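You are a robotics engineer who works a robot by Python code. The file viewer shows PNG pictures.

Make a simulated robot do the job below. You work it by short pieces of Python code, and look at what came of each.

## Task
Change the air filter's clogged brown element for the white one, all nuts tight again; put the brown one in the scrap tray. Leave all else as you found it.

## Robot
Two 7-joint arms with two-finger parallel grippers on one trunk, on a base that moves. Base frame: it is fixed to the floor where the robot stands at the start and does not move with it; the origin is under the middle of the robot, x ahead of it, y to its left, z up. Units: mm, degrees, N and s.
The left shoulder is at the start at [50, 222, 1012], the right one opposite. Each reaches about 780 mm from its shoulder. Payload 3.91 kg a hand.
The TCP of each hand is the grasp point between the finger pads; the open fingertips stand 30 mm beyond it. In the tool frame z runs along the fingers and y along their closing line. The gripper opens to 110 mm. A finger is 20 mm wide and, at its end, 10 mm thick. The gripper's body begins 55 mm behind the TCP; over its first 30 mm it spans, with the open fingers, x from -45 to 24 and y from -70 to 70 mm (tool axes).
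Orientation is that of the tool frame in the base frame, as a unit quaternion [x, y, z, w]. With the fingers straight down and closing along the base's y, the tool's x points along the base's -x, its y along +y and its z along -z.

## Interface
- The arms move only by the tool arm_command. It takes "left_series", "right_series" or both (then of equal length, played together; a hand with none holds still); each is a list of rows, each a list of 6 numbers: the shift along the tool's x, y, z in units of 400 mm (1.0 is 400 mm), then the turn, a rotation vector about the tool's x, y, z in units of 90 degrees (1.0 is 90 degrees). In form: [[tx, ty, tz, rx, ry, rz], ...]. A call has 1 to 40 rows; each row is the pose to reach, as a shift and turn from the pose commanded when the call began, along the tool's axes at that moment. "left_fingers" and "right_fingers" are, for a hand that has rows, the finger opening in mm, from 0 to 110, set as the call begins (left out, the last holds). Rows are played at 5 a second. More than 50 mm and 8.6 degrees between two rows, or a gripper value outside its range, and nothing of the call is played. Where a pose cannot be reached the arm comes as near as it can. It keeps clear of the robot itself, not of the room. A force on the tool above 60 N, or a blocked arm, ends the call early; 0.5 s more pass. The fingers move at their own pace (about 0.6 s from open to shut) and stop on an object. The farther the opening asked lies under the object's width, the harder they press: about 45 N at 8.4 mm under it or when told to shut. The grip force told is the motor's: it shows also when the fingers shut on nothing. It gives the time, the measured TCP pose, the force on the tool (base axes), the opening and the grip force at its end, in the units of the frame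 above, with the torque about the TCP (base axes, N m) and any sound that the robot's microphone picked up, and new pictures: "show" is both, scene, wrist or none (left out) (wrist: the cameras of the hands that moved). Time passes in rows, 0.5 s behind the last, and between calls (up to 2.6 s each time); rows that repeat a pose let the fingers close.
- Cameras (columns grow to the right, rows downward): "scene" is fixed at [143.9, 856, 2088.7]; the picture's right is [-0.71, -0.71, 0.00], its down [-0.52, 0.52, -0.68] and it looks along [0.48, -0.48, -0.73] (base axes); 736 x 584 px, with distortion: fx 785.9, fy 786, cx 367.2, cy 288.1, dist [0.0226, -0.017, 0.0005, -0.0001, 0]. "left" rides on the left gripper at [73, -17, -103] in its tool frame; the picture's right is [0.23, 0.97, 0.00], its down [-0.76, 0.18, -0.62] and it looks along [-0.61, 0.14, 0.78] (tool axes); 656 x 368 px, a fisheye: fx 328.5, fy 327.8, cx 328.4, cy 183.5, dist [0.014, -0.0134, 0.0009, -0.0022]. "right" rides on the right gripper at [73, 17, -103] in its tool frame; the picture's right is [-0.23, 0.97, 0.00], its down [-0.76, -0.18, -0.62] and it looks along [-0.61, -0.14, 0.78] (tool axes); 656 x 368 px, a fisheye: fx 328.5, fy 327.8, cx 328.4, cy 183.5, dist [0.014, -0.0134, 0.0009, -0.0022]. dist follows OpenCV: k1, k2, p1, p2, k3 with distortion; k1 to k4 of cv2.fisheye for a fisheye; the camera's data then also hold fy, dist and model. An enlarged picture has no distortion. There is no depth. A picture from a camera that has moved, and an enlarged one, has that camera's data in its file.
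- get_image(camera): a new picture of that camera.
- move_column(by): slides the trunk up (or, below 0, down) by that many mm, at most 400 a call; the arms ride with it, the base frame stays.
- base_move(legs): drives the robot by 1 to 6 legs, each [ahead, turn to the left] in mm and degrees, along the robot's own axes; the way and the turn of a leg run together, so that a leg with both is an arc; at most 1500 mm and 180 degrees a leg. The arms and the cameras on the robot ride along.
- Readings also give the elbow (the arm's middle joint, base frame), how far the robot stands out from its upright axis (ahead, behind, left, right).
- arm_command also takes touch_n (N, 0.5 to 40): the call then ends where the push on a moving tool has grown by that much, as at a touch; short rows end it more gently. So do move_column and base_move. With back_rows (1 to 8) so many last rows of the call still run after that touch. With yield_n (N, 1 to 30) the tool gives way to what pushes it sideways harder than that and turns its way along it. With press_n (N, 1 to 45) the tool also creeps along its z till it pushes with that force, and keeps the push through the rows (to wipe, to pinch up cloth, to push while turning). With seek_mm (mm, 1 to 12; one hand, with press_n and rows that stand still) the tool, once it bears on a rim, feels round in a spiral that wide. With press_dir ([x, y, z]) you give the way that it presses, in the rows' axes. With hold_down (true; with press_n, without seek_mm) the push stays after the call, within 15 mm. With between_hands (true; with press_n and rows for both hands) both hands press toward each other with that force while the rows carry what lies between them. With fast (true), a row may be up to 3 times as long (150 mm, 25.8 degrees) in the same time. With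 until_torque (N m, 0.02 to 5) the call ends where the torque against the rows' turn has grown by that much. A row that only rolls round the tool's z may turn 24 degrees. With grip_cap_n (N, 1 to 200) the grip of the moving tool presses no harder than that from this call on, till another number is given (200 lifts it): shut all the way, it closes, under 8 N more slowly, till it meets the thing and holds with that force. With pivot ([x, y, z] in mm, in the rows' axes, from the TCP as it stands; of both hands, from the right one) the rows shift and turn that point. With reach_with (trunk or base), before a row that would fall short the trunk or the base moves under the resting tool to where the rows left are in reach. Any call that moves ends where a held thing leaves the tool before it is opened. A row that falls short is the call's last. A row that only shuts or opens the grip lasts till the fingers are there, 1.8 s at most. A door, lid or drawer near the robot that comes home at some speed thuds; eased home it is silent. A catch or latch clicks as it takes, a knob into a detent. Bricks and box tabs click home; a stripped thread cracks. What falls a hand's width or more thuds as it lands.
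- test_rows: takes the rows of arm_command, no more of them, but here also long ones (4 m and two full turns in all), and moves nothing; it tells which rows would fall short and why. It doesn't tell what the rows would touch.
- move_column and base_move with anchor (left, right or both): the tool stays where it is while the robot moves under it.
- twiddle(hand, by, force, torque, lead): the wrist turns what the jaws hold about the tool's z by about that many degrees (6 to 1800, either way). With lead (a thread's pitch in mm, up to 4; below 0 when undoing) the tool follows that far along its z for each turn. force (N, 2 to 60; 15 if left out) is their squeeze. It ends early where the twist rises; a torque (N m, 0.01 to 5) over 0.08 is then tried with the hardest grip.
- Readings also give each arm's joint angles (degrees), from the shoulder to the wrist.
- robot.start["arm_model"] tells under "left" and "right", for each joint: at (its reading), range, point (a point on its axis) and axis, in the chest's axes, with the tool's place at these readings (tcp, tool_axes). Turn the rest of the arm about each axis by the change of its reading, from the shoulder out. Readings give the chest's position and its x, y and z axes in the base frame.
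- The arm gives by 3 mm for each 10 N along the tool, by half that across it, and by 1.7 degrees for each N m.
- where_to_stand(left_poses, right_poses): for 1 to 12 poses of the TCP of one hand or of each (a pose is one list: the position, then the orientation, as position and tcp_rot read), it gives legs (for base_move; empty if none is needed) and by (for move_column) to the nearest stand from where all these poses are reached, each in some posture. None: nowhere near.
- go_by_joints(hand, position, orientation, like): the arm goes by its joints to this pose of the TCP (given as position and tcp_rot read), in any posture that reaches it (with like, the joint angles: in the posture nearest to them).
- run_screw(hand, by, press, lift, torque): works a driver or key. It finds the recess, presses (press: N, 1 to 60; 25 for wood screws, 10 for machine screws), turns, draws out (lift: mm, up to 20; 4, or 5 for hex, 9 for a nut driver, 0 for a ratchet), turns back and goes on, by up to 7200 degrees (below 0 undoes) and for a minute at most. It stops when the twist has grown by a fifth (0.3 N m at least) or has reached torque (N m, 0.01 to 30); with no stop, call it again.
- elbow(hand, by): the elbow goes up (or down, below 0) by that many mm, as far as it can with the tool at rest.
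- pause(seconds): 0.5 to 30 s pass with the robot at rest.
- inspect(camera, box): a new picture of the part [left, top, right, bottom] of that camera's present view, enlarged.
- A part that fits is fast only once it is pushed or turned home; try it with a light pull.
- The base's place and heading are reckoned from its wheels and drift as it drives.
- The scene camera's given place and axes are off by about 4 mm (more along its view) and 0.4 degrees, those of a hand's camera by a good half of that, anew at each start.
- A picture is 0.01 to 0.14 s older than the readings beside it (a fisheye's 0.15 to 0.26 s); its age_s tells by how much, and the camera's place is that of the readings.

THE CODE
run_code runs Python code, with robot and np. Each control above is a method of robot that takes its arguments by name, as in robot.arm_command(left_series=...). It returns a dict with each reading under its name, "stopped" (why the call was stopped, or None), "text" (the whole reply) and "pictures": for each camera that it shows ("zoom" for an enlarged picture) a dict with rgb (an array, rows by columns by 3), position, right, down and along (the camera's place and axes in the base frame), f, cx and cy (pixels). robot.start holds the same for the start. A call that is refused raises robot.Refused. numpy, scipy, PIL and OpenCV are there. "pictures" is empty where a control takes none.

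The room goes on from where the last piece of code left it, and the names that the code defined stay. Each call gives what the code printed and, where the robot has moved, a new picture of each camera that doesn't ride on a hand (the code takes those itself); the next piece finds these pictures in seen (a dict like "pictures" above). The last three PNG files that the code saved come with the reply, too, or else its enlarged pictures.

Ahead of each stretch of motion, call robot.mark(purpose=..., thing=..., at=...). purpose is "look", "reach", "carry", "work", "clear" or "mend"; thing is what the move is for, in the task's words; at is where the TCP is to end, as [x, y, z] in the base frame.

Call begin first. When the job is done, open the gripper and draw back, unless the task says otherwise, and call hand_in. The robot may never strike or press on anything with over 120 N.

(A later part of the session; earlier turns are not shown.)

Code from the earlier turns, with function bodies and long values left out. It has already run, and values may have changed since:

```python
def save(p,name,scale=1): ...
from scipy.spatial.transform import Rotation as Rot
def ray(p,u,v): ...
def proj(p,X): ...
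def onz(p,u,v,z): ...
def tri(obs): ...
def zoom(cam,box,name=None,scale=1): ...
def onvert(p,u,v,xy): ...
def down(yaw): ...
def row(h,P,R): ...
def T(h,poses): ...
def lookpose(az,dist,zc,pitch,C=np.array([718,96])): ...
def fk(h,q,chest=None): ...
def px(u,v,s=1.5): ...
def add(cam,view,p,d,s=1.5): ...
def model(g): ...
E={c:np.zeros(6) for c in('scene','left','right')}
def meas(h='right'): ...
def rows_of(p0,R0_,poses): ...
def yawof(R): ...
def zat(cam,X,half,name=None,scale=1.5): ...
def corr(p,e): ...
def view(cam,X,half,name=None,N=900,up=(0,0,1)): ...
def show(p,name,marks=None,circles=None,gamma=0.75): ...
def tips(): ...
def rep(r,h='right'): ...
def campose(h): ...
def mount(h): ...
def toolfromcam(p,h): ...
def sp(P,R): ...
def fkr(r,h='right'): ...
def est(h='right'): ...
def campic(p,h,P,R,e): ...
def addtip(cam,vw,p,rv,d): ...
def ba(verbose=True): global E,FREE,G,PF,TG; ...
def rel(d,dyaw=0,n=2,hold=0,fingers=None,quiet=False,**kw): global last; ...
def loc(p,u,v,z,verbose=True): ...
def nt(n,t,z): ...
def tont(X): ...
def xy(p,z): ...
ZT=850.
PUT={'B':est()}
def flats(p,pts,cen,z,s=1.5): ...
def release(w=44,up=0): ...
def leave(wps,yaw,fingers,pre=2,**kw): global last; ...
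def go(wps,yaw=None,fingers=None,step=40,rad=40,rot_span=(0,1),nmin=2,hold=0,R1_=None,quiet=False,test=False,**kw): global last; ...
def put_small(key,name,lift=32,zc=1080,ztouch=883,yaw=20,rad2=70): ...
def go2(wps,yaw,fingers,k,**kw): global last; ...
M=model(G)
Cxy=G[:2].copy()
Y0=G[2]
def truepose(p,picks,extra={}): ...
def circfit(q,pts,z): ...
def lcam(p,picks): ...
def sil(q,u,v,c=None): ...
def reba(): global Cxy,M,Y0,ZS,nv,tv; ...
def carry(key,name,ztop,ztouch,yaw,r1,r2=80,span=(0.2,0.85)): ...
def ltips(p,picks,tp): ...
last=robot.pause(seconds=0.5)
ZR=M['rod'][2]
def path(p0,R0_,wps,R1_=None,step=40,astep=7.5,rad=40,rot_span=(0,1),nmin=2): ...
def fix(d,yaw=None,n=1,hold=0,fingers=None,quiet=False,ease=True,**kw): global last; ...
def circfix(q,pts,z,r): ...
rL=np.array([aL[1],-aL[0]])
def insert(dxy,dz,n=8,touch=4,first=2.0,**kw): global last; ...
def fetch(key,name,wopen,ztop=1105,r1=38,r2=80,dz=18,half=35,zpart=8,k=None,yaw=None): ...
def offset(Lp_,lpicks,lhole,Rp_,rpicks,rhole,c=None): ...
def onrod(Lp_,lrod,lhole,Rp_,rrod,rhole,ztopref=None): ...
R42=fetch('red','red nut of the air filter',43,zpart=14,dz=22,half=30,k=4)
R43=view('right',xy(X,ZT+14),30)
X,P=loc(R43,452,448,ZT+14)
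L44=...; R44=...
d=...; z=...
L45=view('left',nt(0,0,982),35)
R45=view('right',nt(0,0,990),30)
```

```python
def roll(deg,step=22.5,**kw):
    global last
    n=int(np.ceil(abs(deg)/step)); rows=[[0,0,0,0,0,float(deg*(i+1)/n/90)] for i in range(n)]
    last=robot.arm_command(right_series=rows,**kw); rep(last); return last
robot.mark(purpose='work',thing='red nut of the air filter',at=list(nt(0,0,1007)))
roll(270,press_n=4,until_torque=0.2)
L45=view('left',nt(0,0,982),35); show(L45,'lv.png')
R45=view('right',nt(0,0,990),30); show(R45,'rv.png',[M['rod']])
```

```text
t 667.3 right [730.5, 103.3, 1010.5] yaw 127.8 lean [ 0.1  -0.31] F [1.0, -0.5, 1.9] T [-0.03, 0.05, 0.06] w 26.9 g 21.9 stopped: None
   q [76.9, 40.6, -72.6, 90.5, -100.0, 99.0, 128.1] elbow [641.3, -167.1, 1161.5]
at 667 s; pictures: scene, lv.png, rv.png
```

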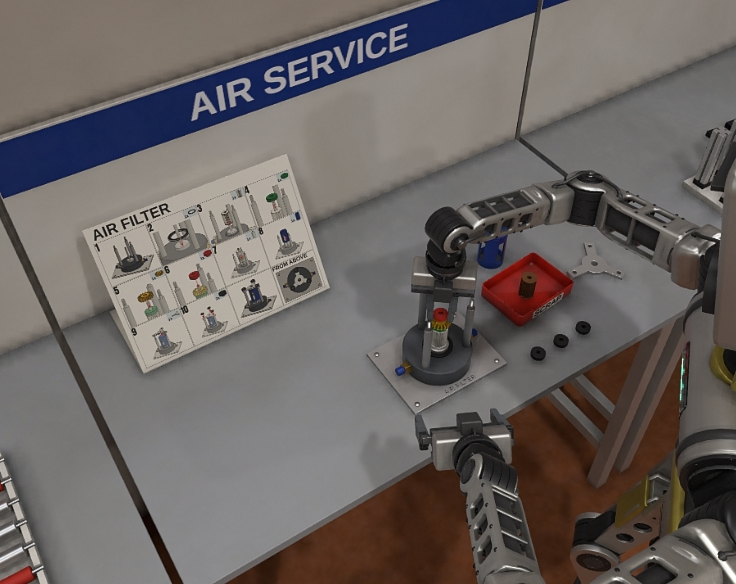

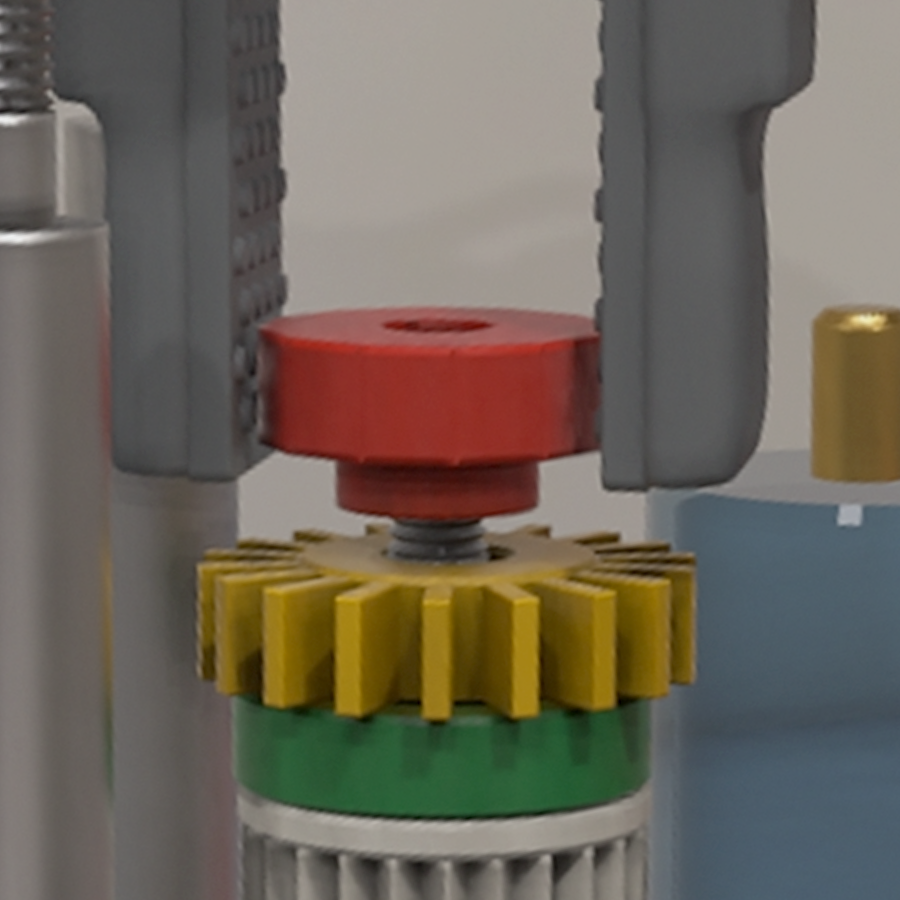

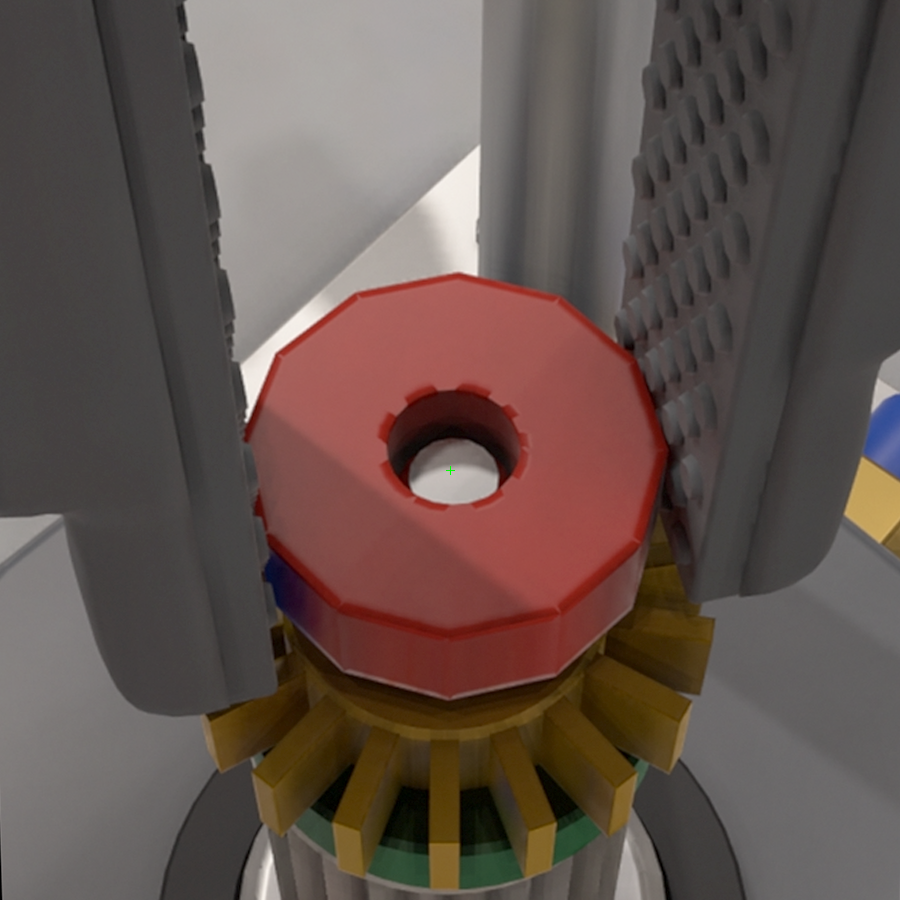

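```python
last=robot.twiddle(hand='right',by=1440,force=15,torque=0.3,lead=1.25); rep(last)
L45=view('left',nt(0,0,982),35); show(L45,'lv.png')
R45=view('right',nt(0,0,988),30); show(R45,'rv.png',[M['rod']])
```

```text
t 732.2 right [730.8, 103.9, 1005.2] yaw 106.9 lean [-0.3   0.37] F [0.2, 0.1, 0.2] T [0.01, 0.02, -0.01] w 42.3 g 0.1 stopped: None
   q [68.9, 38.5, -61.5, 90.5, -106.2, 104.3, 147.2] elbow [636.2, -160.8, 1128.1]
   >> fingers rolled: 1100.0
   >> strokes: 7
at 732 s; pictures: scene, lv.png, rv.png
```

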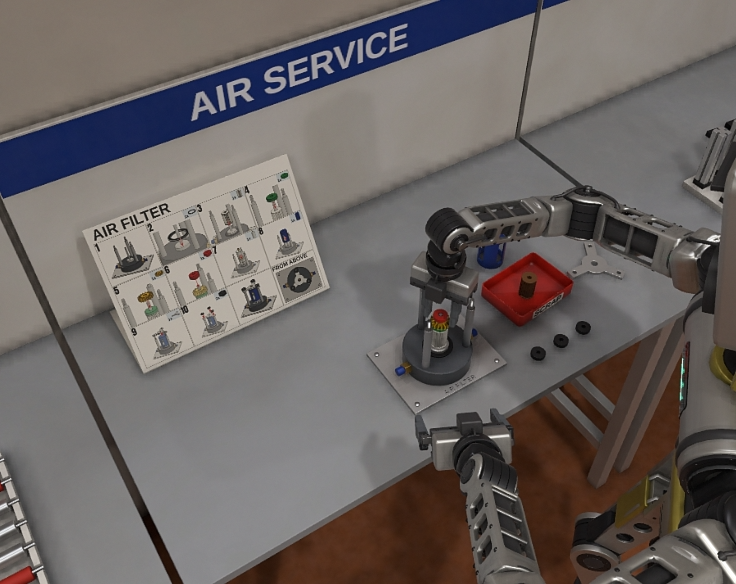

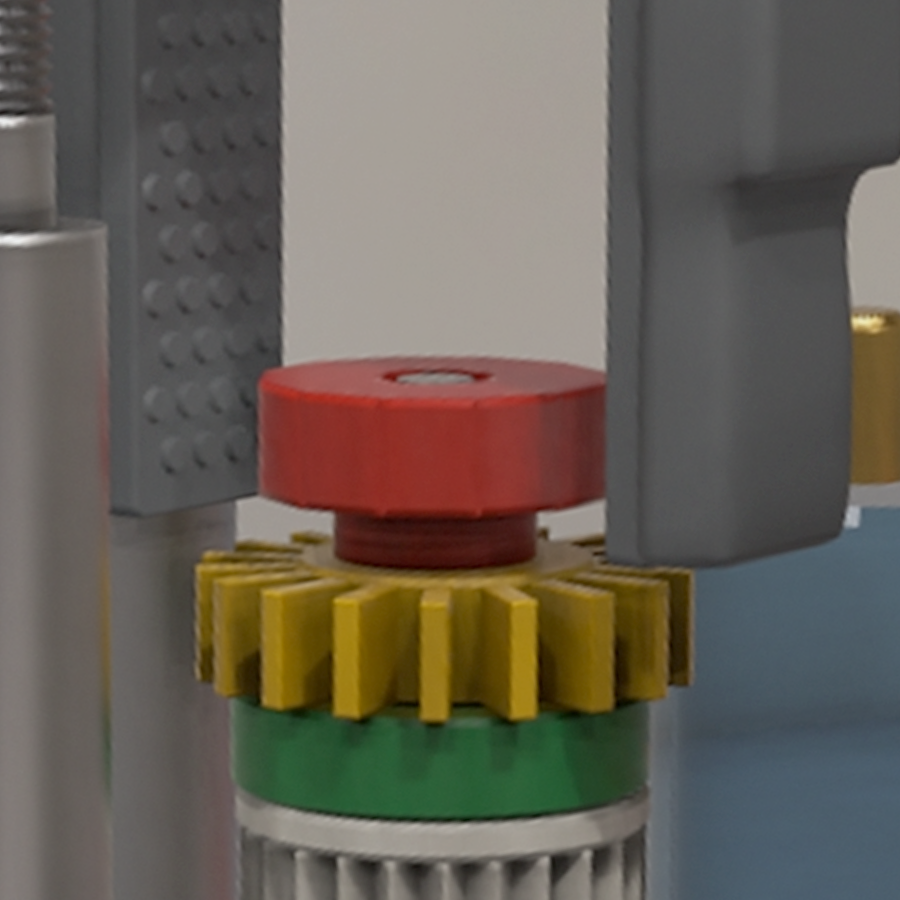

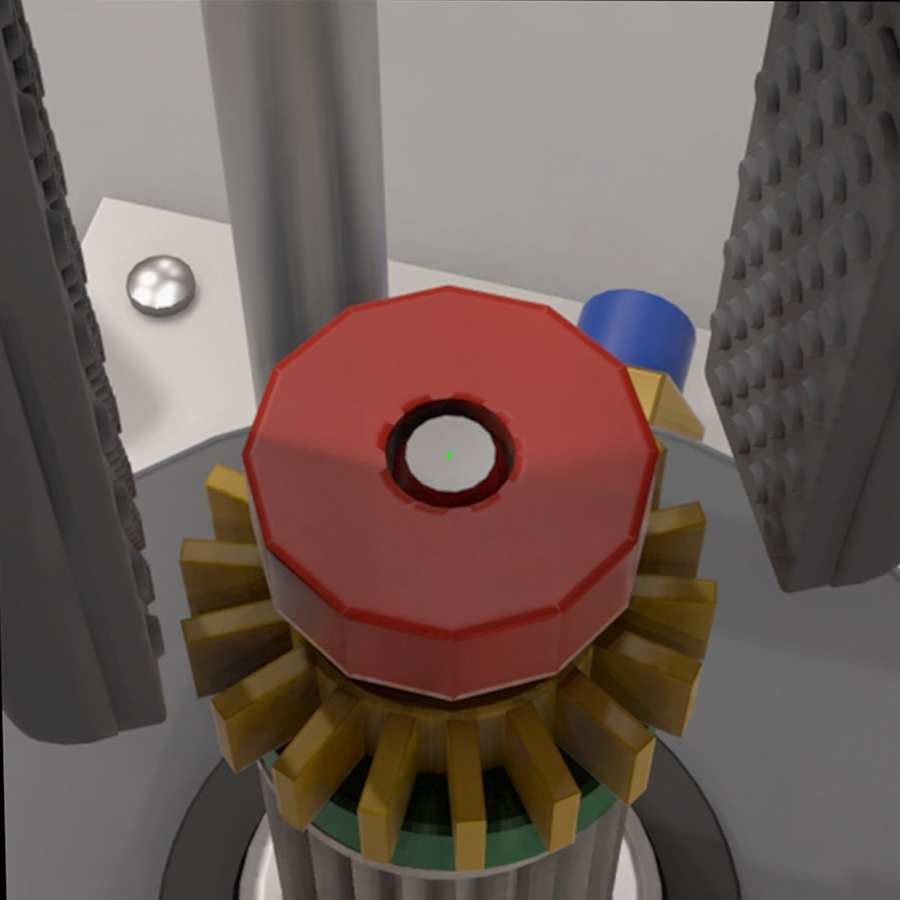

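```python
last=robot.twiddle(hand='right',by=360,force=15,torque=0.3,lead=1.25); rep(last)
L45=view('left',nt(0,0,982),35); show(L45,'lv.png')
R46=view('right',nt(0,0,988),30); show(R46,'rv.png',[M['rod']])
```

```text
t 754.5 right [730.4, 103.7, 1004.8] yaw -140.6 lean [-0.58 -0.09] F [0.6, 0.0, -0.2] T [0.03, 0.04, 0.02] w 42.2 g 0.0 stopped: the twist at the wrist rose to the torque asked for
   q [73.7, 39.9, -68.6, 90.2, -102.0, 100.7, 35.8] elbow [639.6, -166.8, 1147.0]
   >> fingers rolled: 127.0
   >> strokes: 3
   >> stopped: the twist at the wrist rose to the torque asked for
at 755 s; pictures: scene, lv.png, rv.png
```

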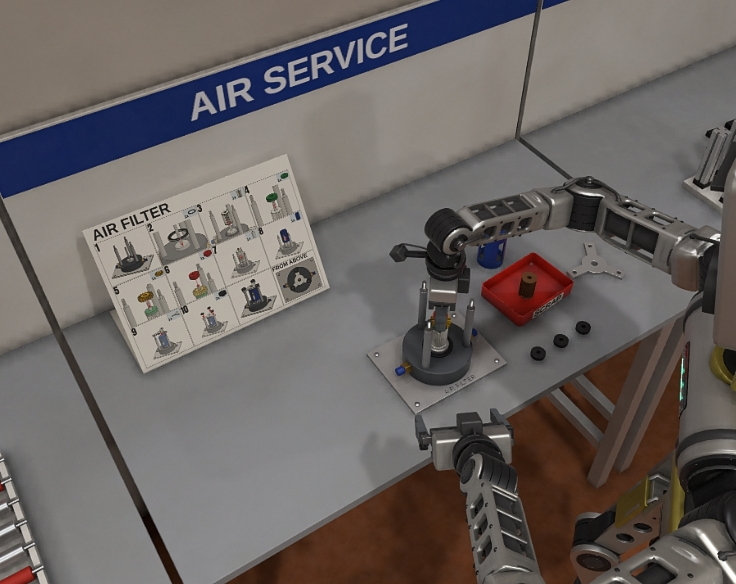

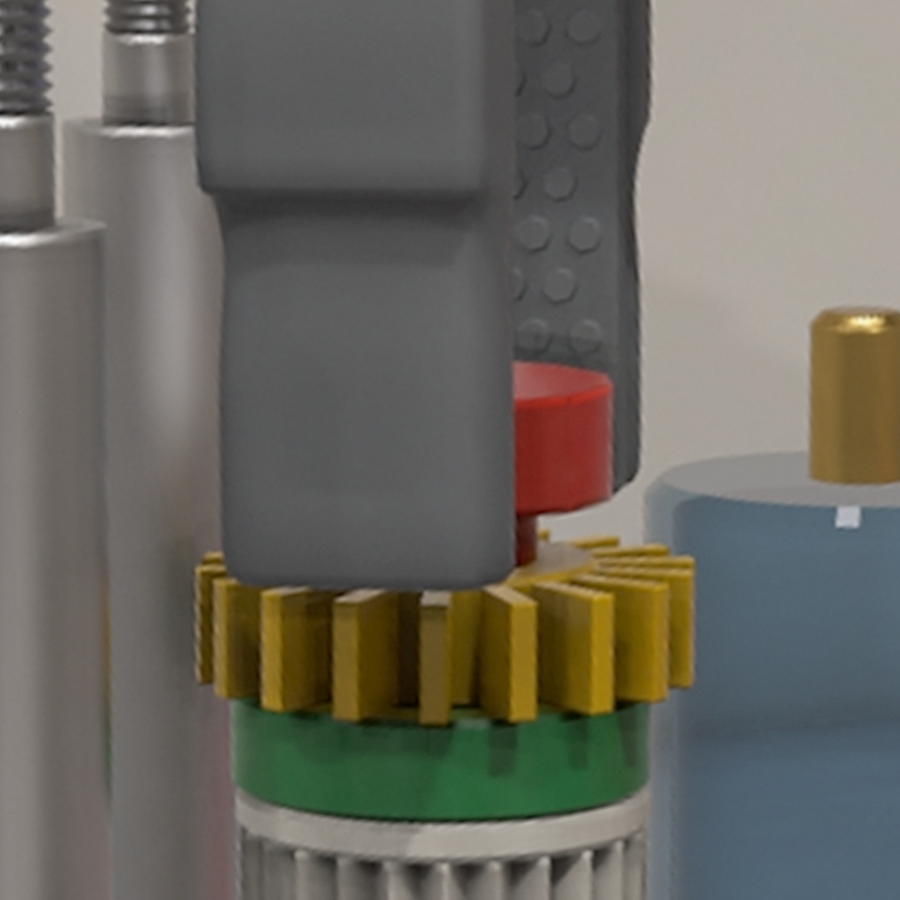

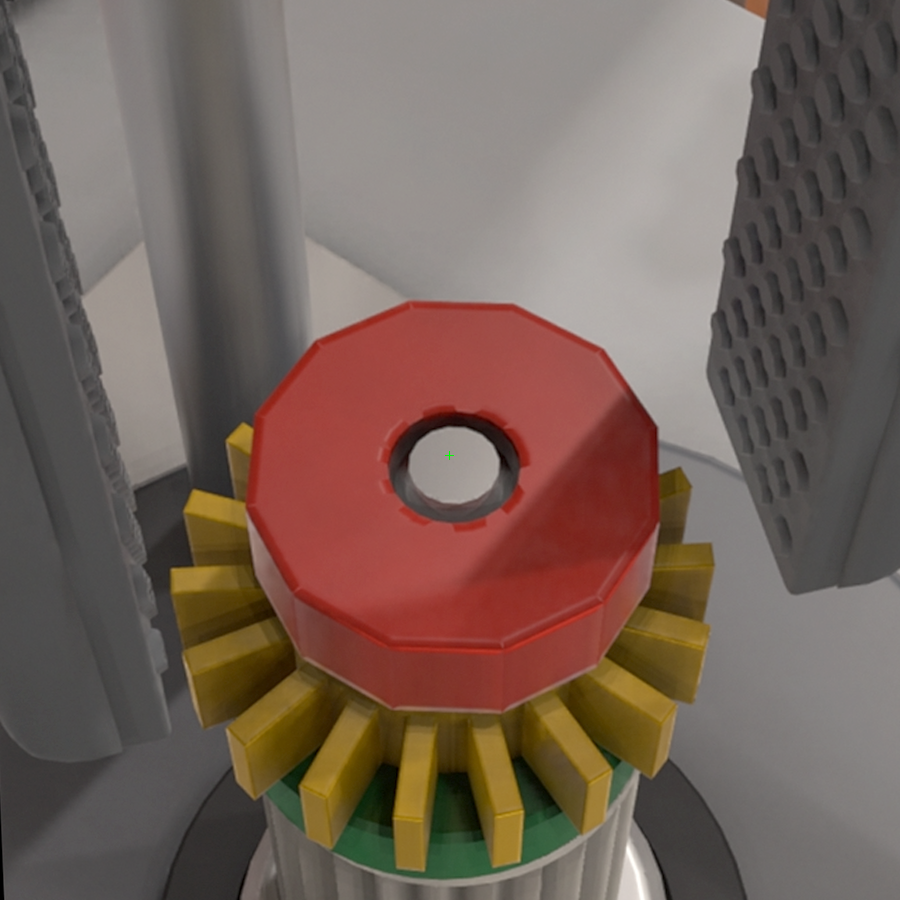

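```python
Pp,Rq=PUT['bowl']; p0=est()[0]
robot.mark(purpose='reach',thing='clear bowl of the air filter',at=list(Pp))
go2([xy(p0,1100),xy(Pp,1095),Pp+[0,0,40]],yawof(Rq),64,6,rad=[36,60],rot_span=(0.0,0.92))
R47=view('right',xy(Pp,940),55); show(R47,'rv.png',[xy(Pp,970.5)])
L47=view('left',nt(0,0,950),65); show(L47,'lv.png')
```

```text
t 759.5 right [862.0, -68.2, 990.9] yaw -11.5 lean [-0.14 -0.22] F [0.5, -0.2, 0.1] T [0.02, 0.01, -0.04] w 64.2 g 0.0 stopped: None
   q [80.7, 54.3, -79.7, 65.7, -96.1, 90.4, -129.3] elbow [624.9, -233.5, 1183.5]
at 760 s; pictures: scene, rv.png, lv.png
```

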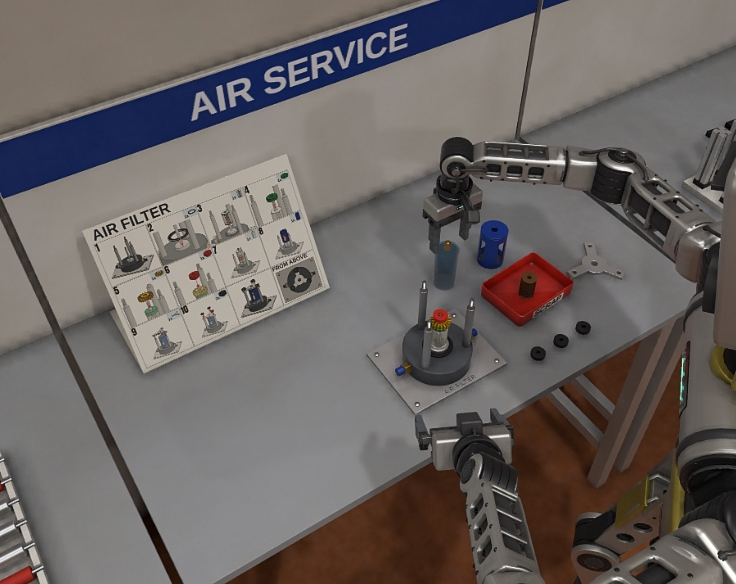

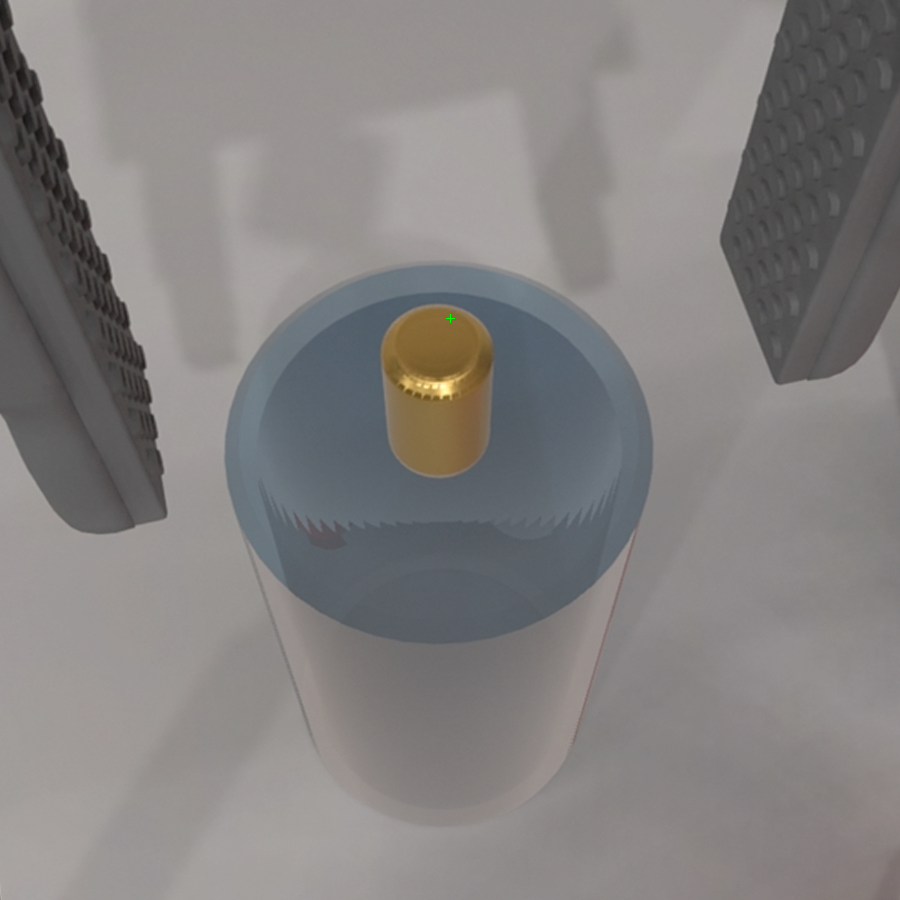

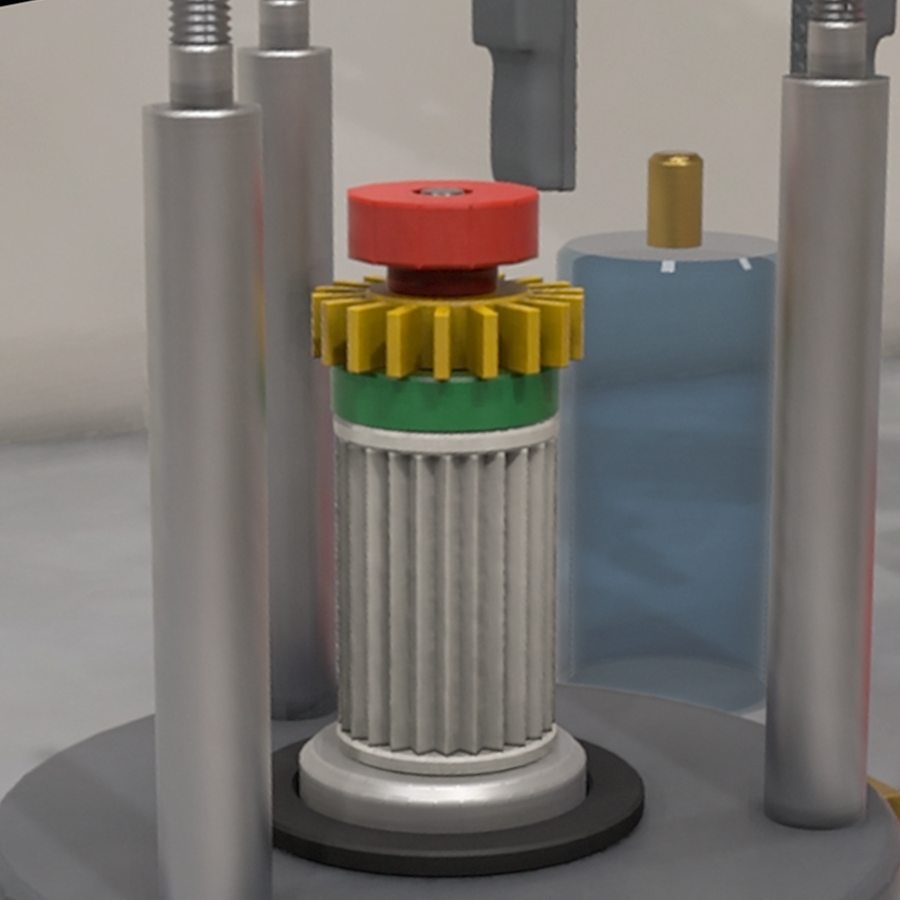

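```python
X,P=loc(R47,437,342,968.8)
fix([X[0]-P[0],X[1]-P[1],951.5-P[2]],n=3,fingers=60)
rel([0,0,0],n=1,hold=3,fingers=30,grip_cap_n=24)
print(est()[0])
if 47<last['right_grip_width']<53:
    robot.mark(purpose='carry',thing='clear bowl of the air filter',at=list(nt(0,0,1002)))
    p0=est()[0]
    go([xy(p0,1172),nt(0,0,1172),nt(0,0,1084)],yaw=Y0,rad=[80,34],step=36,hold=1)
    R48=view('right',nt(0,0,1020),80); show(R48,'rv.png',[M[k] for k in('A','B','C')])
    L48=view('left',nt(0,0,1020),70); show(L48,'lv.png')
    S48=view('scene',nt(0,0,1020),70); show(S48,'sv.png')
```

```text
point [861.67 -65.2  968.8 ] tcp [861.71 -67.38 990.89] offset from axis [0.03 2.25] offset from tcp [-0.04  2.18]
t 760.9 right [862.0, -65.2, 951.9] yaw -11.5 lean [0.24 0.09] F [-0.5, -0.1, -0.2] T [0.01, 0.0, -0.01] w 60.0 g 0.1 stopped: None
   q [76.5, 53.3, -80.3, 64.4, -96.7, 85.2, -129.5] elbow [625.1, -229.7, 1167.8]
t 762.3 right [862.1, -65.2, 952.1] yaw -11.5 lean [0.36 0.19] F [-0.6, 0.0, -0.6] T [0.01, -0.04, 0.0] w 50.3 g 20.7 stopped: None
   q [76.5, 53.3, -80.3, 64.4, -96.7, 85.2, -129.5] elbow [625.1, -229.7, 1167.8]
[862.14 -64.19 952.17]
t 765.8 right [730.7, 102.6, 1083.8] yaw -11.6 lean [-0.03 -0.34] F [-0.7, -0.2, -0.1] T [-0.01, -0.01, 0.0] w 50.3 g 21.0 stopped: None
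   q [98.4, 41.5, -90.1, 89.4, -83.7, 95.8, -91.9] elbow [643.6, -167.1, 1245.4]
   err [-0.5  -0.87 -0.91] rows 17
at 766 s; pictures: scene, rv.png, lv.png, sv.png
```

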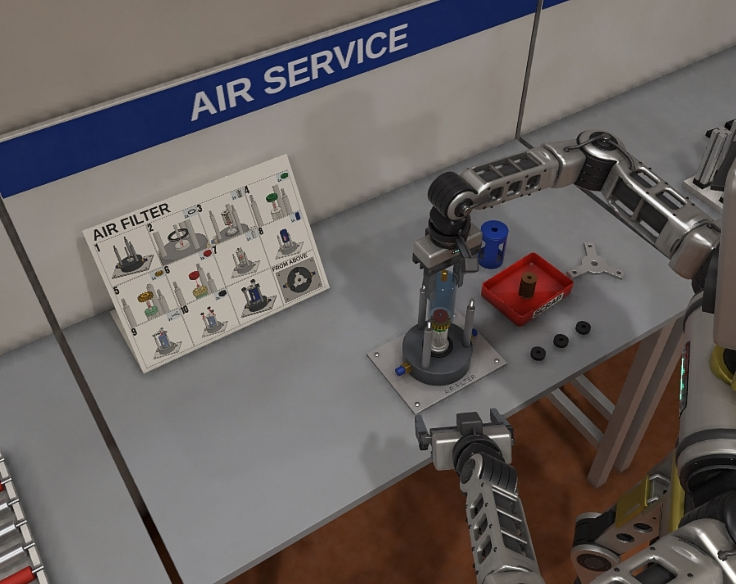

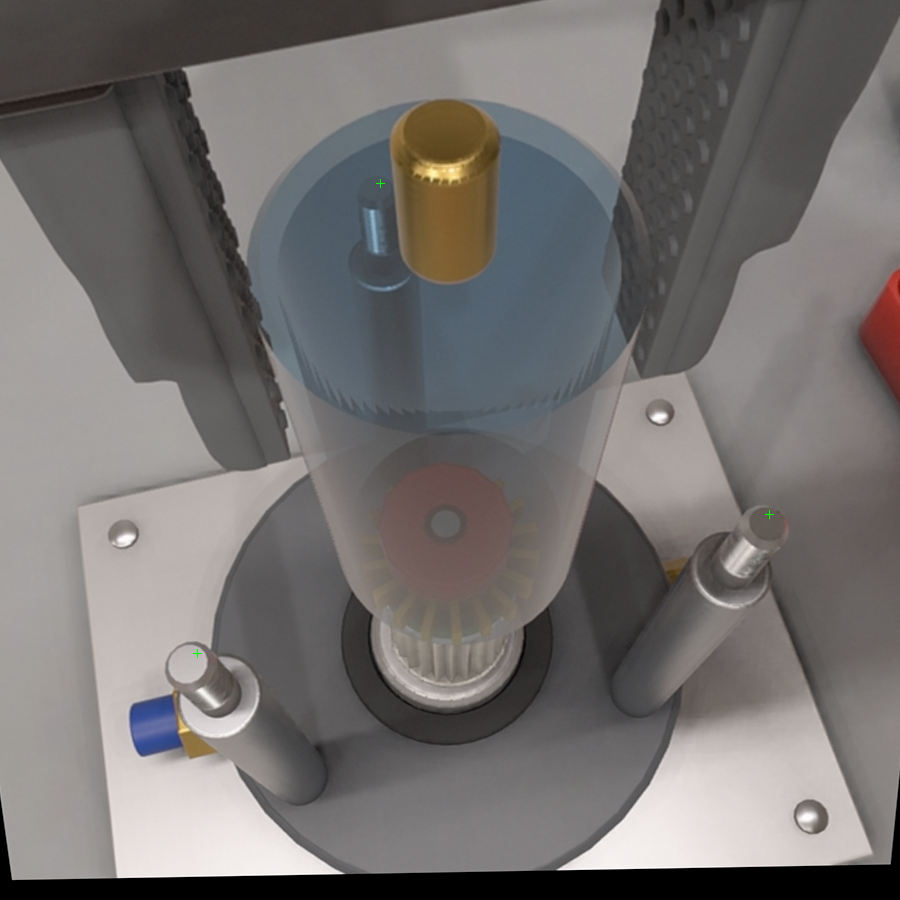

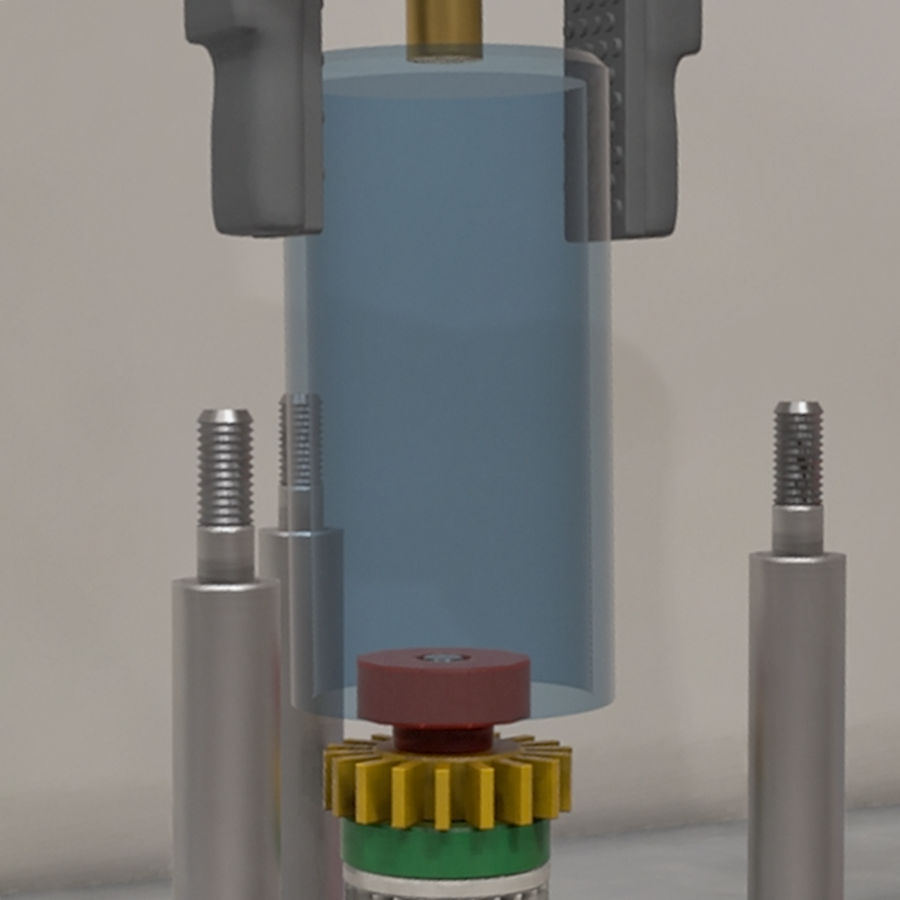

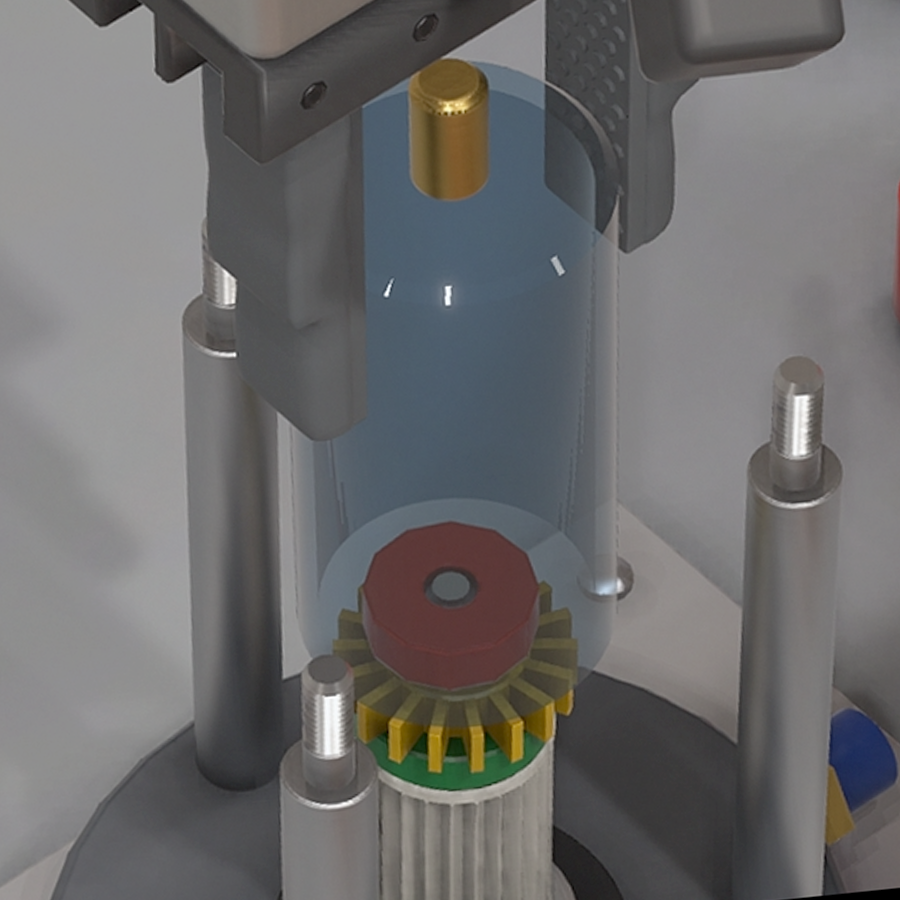

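```python
ql=lcam(L48,dict(C=(224,412),B=(798,404),rod=(443,657)))
print(sil(ql,291,703),sil(ql,615,703),sil(ql,444.5,59))
P,R=truepose(R48,dict(B=(766,524),C=(188,661),FL=(123,533),FR=(660,412),NR=(811,816),rod=(445,523)))
q=campic(R48,'right',P,R,E['right'])
zb=sil(ql,291,703)[1]; zp=zb+120.9
top=onz(q,444,131,zp); print('pin',top[:2]-Cxy,R.inv().apply(top-P))
bot=circfix(q,[(345,570),(373,612),(410,635),(450,641),(500,632),(545,603),(567,560)],zb,25.3); print('bottom R',bot[0]-Cxy,bot[1])
qs=corr(S48,E['scene']); cs=onz(qs,450,584,ZR)-M['rod']; print('scene err',cs)
print('scene pin',(onz(qs,450,82,zp)-cs)[:2]-Cxy)
b2=circfit(qs,[(320,600),(360,528),(452,498),(540,524),(585,590)],zb); print('scene inner',b2[0][:2]-cs[:2]-Cxy,b2)
```

```text
lcam [-0.14 -0.27  0.87 -0.01 -0.    0.01] [ 0.59 -0.34 -0.24 -0.61 -0.39  0.87]
(-23.7, 980.21) (26.96, 980.19) (0.29, 1080.33)
true [ 730.67  102.74 1082.47] corr [ 0.75 -0.49 -0.62  0.   -0.04  0.1 ] res [-0.21 -0.82  0.55  1.03 -0.39  0.61 -0.48 -0.39 -0.14 -0.66  0.17 -0.15]
pin [ 0.9  -0.81] [ -0.55   0.55 -18.65]
bottom R [ 1.39 -2.66] [-0.41  0.07  0.3  -0.06 -0.14  0.17 -0.32]
scene err [ 0.41 -0.65  0.  ]
scene pin [ 0.03 -0.04]
scene inner [ 1.66 -2.84] (array([732.49, 100.61,  21.09]), np.float64(0.14853267155585215))
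at 766 s; pictures: none, as the robot has not moved
```

```python
def insert2(dxy,tilt,dz,n=6,touch=4,first=1.5,dyaw=0,**kw):
    """tilt: degrees by which the part's bottom swings toward +x,+y (about the TCP)"""
    global last
    p0,R0_=est()
    rv=R0_.inv().apply([tilt[1],-tilt[0],dyaw])
    zs=[first]+list(first+(dz-first)*np.arange(1,n+1)/n)
    rows=[[float(x) for x in list(R0_.inv().apply([dxy[0],dxy[1],-z])/400)+list(rv/90)] for z in zs]
    last=robot.arm_command(right_series=rows,touch_n=touch,**kw); rep(last); print('   went',est()[0]-p0)
print(Rot.from_rotvec([0.85,0,0],degrees=True).apply([0,0,-100]))
insert2([-0.9,1.1],[0,0.85],71,touch=4,first=2)
L49=view('left',nt(0,0,950),65); show(L49,'lv.png')
R49=view('right',nt(0,0,920),50); show(R49,'rv.png')
S49=view('scene',nt(0,0,915),45); show(S49,'sv.png')
```

```text
[  0.     1.48 -99.99]
t 769.2 right [729.9, 105.6, 1011.8] yaw -11.5 lean [-0.25  0.95] F [0.7, 0.5, -0.4] T [0.0, 0.01, 0.03] w 50.3 g 20.0 stopped: None
   q [93.1, 42.3, -95.1, 91.0, -87.5, 86.1, -91.6] elbow [646.9, -172.0, 1217.3]
   went [  0.24   2.92 -71.55]
at 769 s; pictures: scene, lv.png, rv.png, sv.png
```

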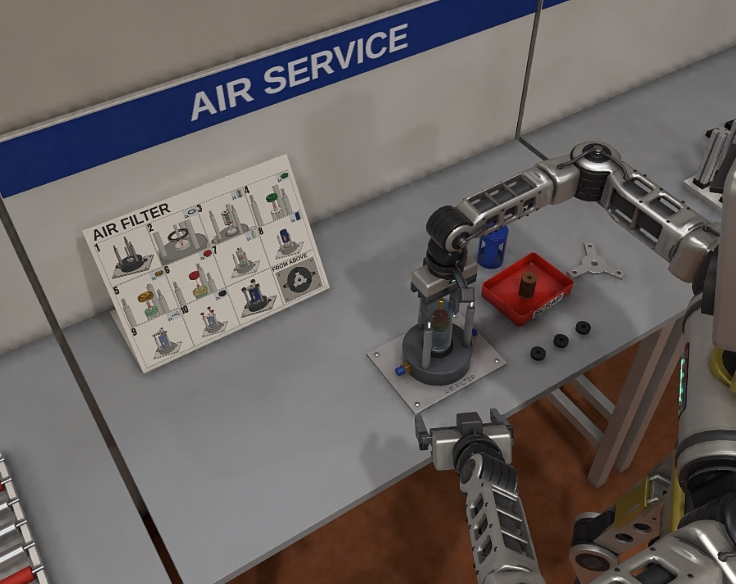

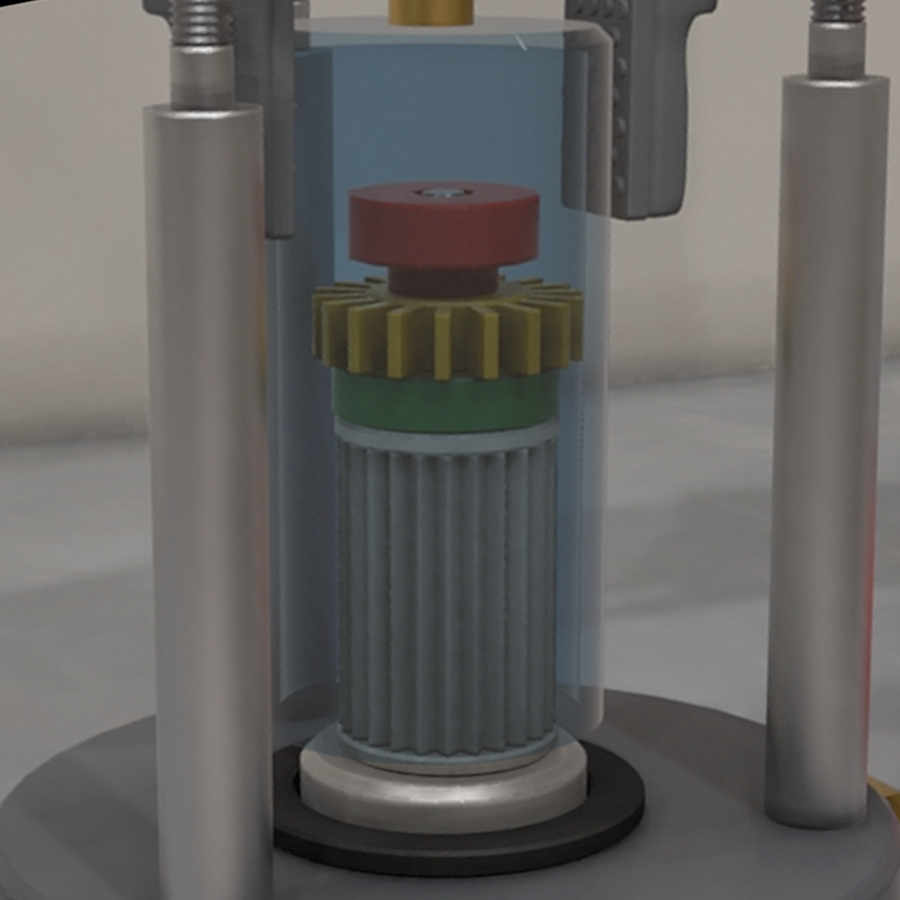

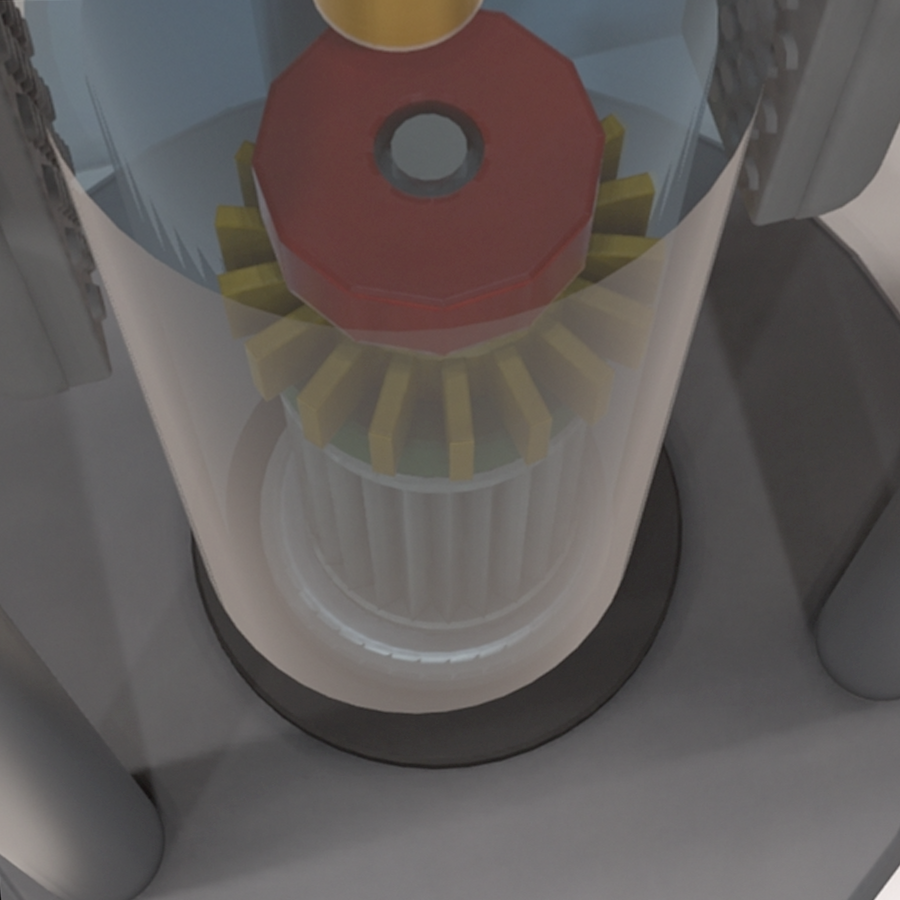

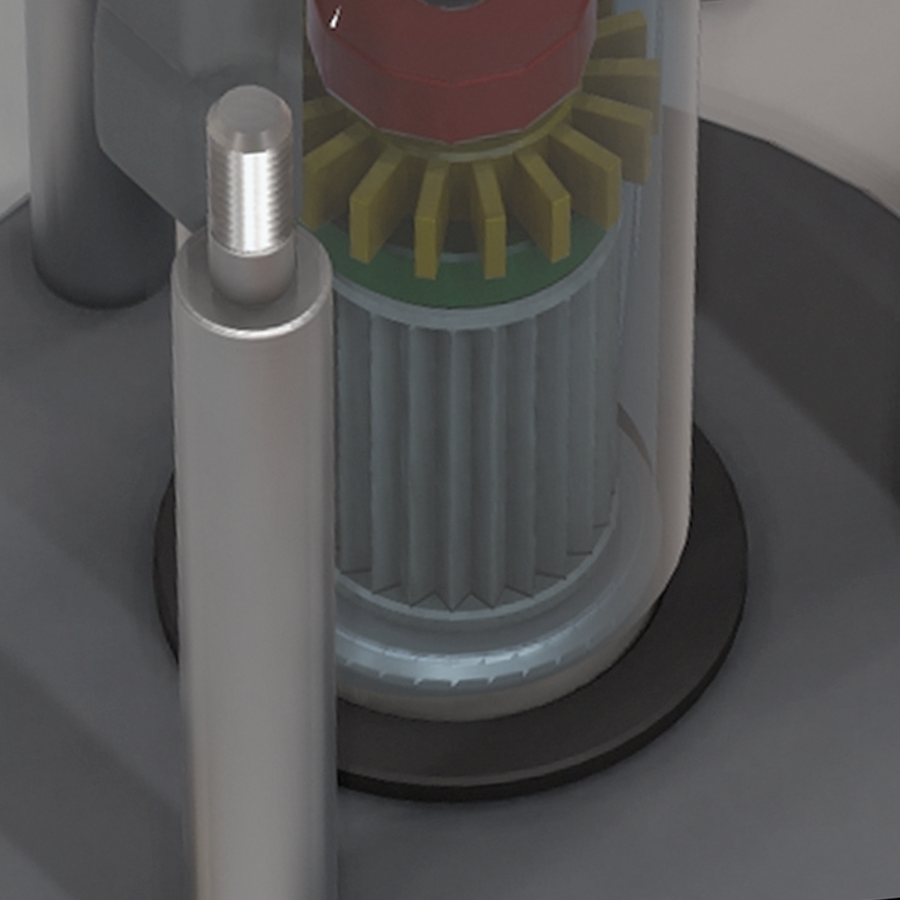

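```python
ql=lcam(L49,dict(rod=(443,192)))
print(sil(ql,603,712),sil(ql,431.5,22),sil(ql,645,795))
zb=sil(ql,603,712)[1]
q=campic(R49,'right',*est(),E['right'])
bot=circfix(q,[(222,603),(260,658),(330,700),(415,713),(500,698),(570,657),(615,597)],zb,25.3)
ring=circfix(q,[(191,545),(205,610),(250,686),(340,750),(435,768),(540,747),(620,692),(682,530)],895.8,30.0)
rod=onz(q,429,146,ZR)
print(bot,ring,rod[:2]-Cxy); d=bot[0]-(ring[0]+rod[:2])/2; print(d,d@rL)
```

```text
lcam [-0.02 -0.2   0.84 -0.02 -0.02 -0.  ] [ 0.02 -0.12]
(23.57, 910.25) (-1.6, 1011.15) (29.96, 897.36)
(array([729.84, 107.3 ]), array([-0.12,  0.3 ,  0.09, -0.27, -0.13,  0.14,  0.1 ])) (array([730.38, 104.48]), array([ 0.25,  0.01, -0.04,  0.  , -0.1 ,  0.  ,  0.14,  0.12])) [-0.08  0.47]
[-0.52  2.78] -1.8473652240256364
at 769 s; pictures: none, as the robot has not moved
```

```python
insert2([0.5,-2.5],[0,-0.1],zb-898.4+2.5,n=4,touch=4,first=1.0)
L49=view('left',nt(0,0,950),65); show(L49,'lv.png')
R49=view('right',nt(0,0,920),50); show(R49,'rv.png')
```

```text
t 770.9 right [730.4, 102.9, 1003.8] yaw -11.4 lean [-0.15  0.82] F [0.2, -0.5, 0.9] T [-0.05, 0.0, 0.0] w 50.3 g 20.9 stopped: stopped in row 5 (right hand): the force on the tool changed by as much as was asked; the commanded pose now lies on the row's line, as far along as the tool got
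   q [92.0, 42.7, -95.4, 91.1, -88.3, 85.1, -91.9] elbow [645.7, -179.5, 1213.9]
   >> stopped in row 5 (right hand): the force on the tool changed by as much as was asked; the commanded pose now lies on the row's line, as far along as the tool got
   went [ 0.67 -3.28 -8.97]
at 771 s; pictures: scene, lv.png, rv.png
```

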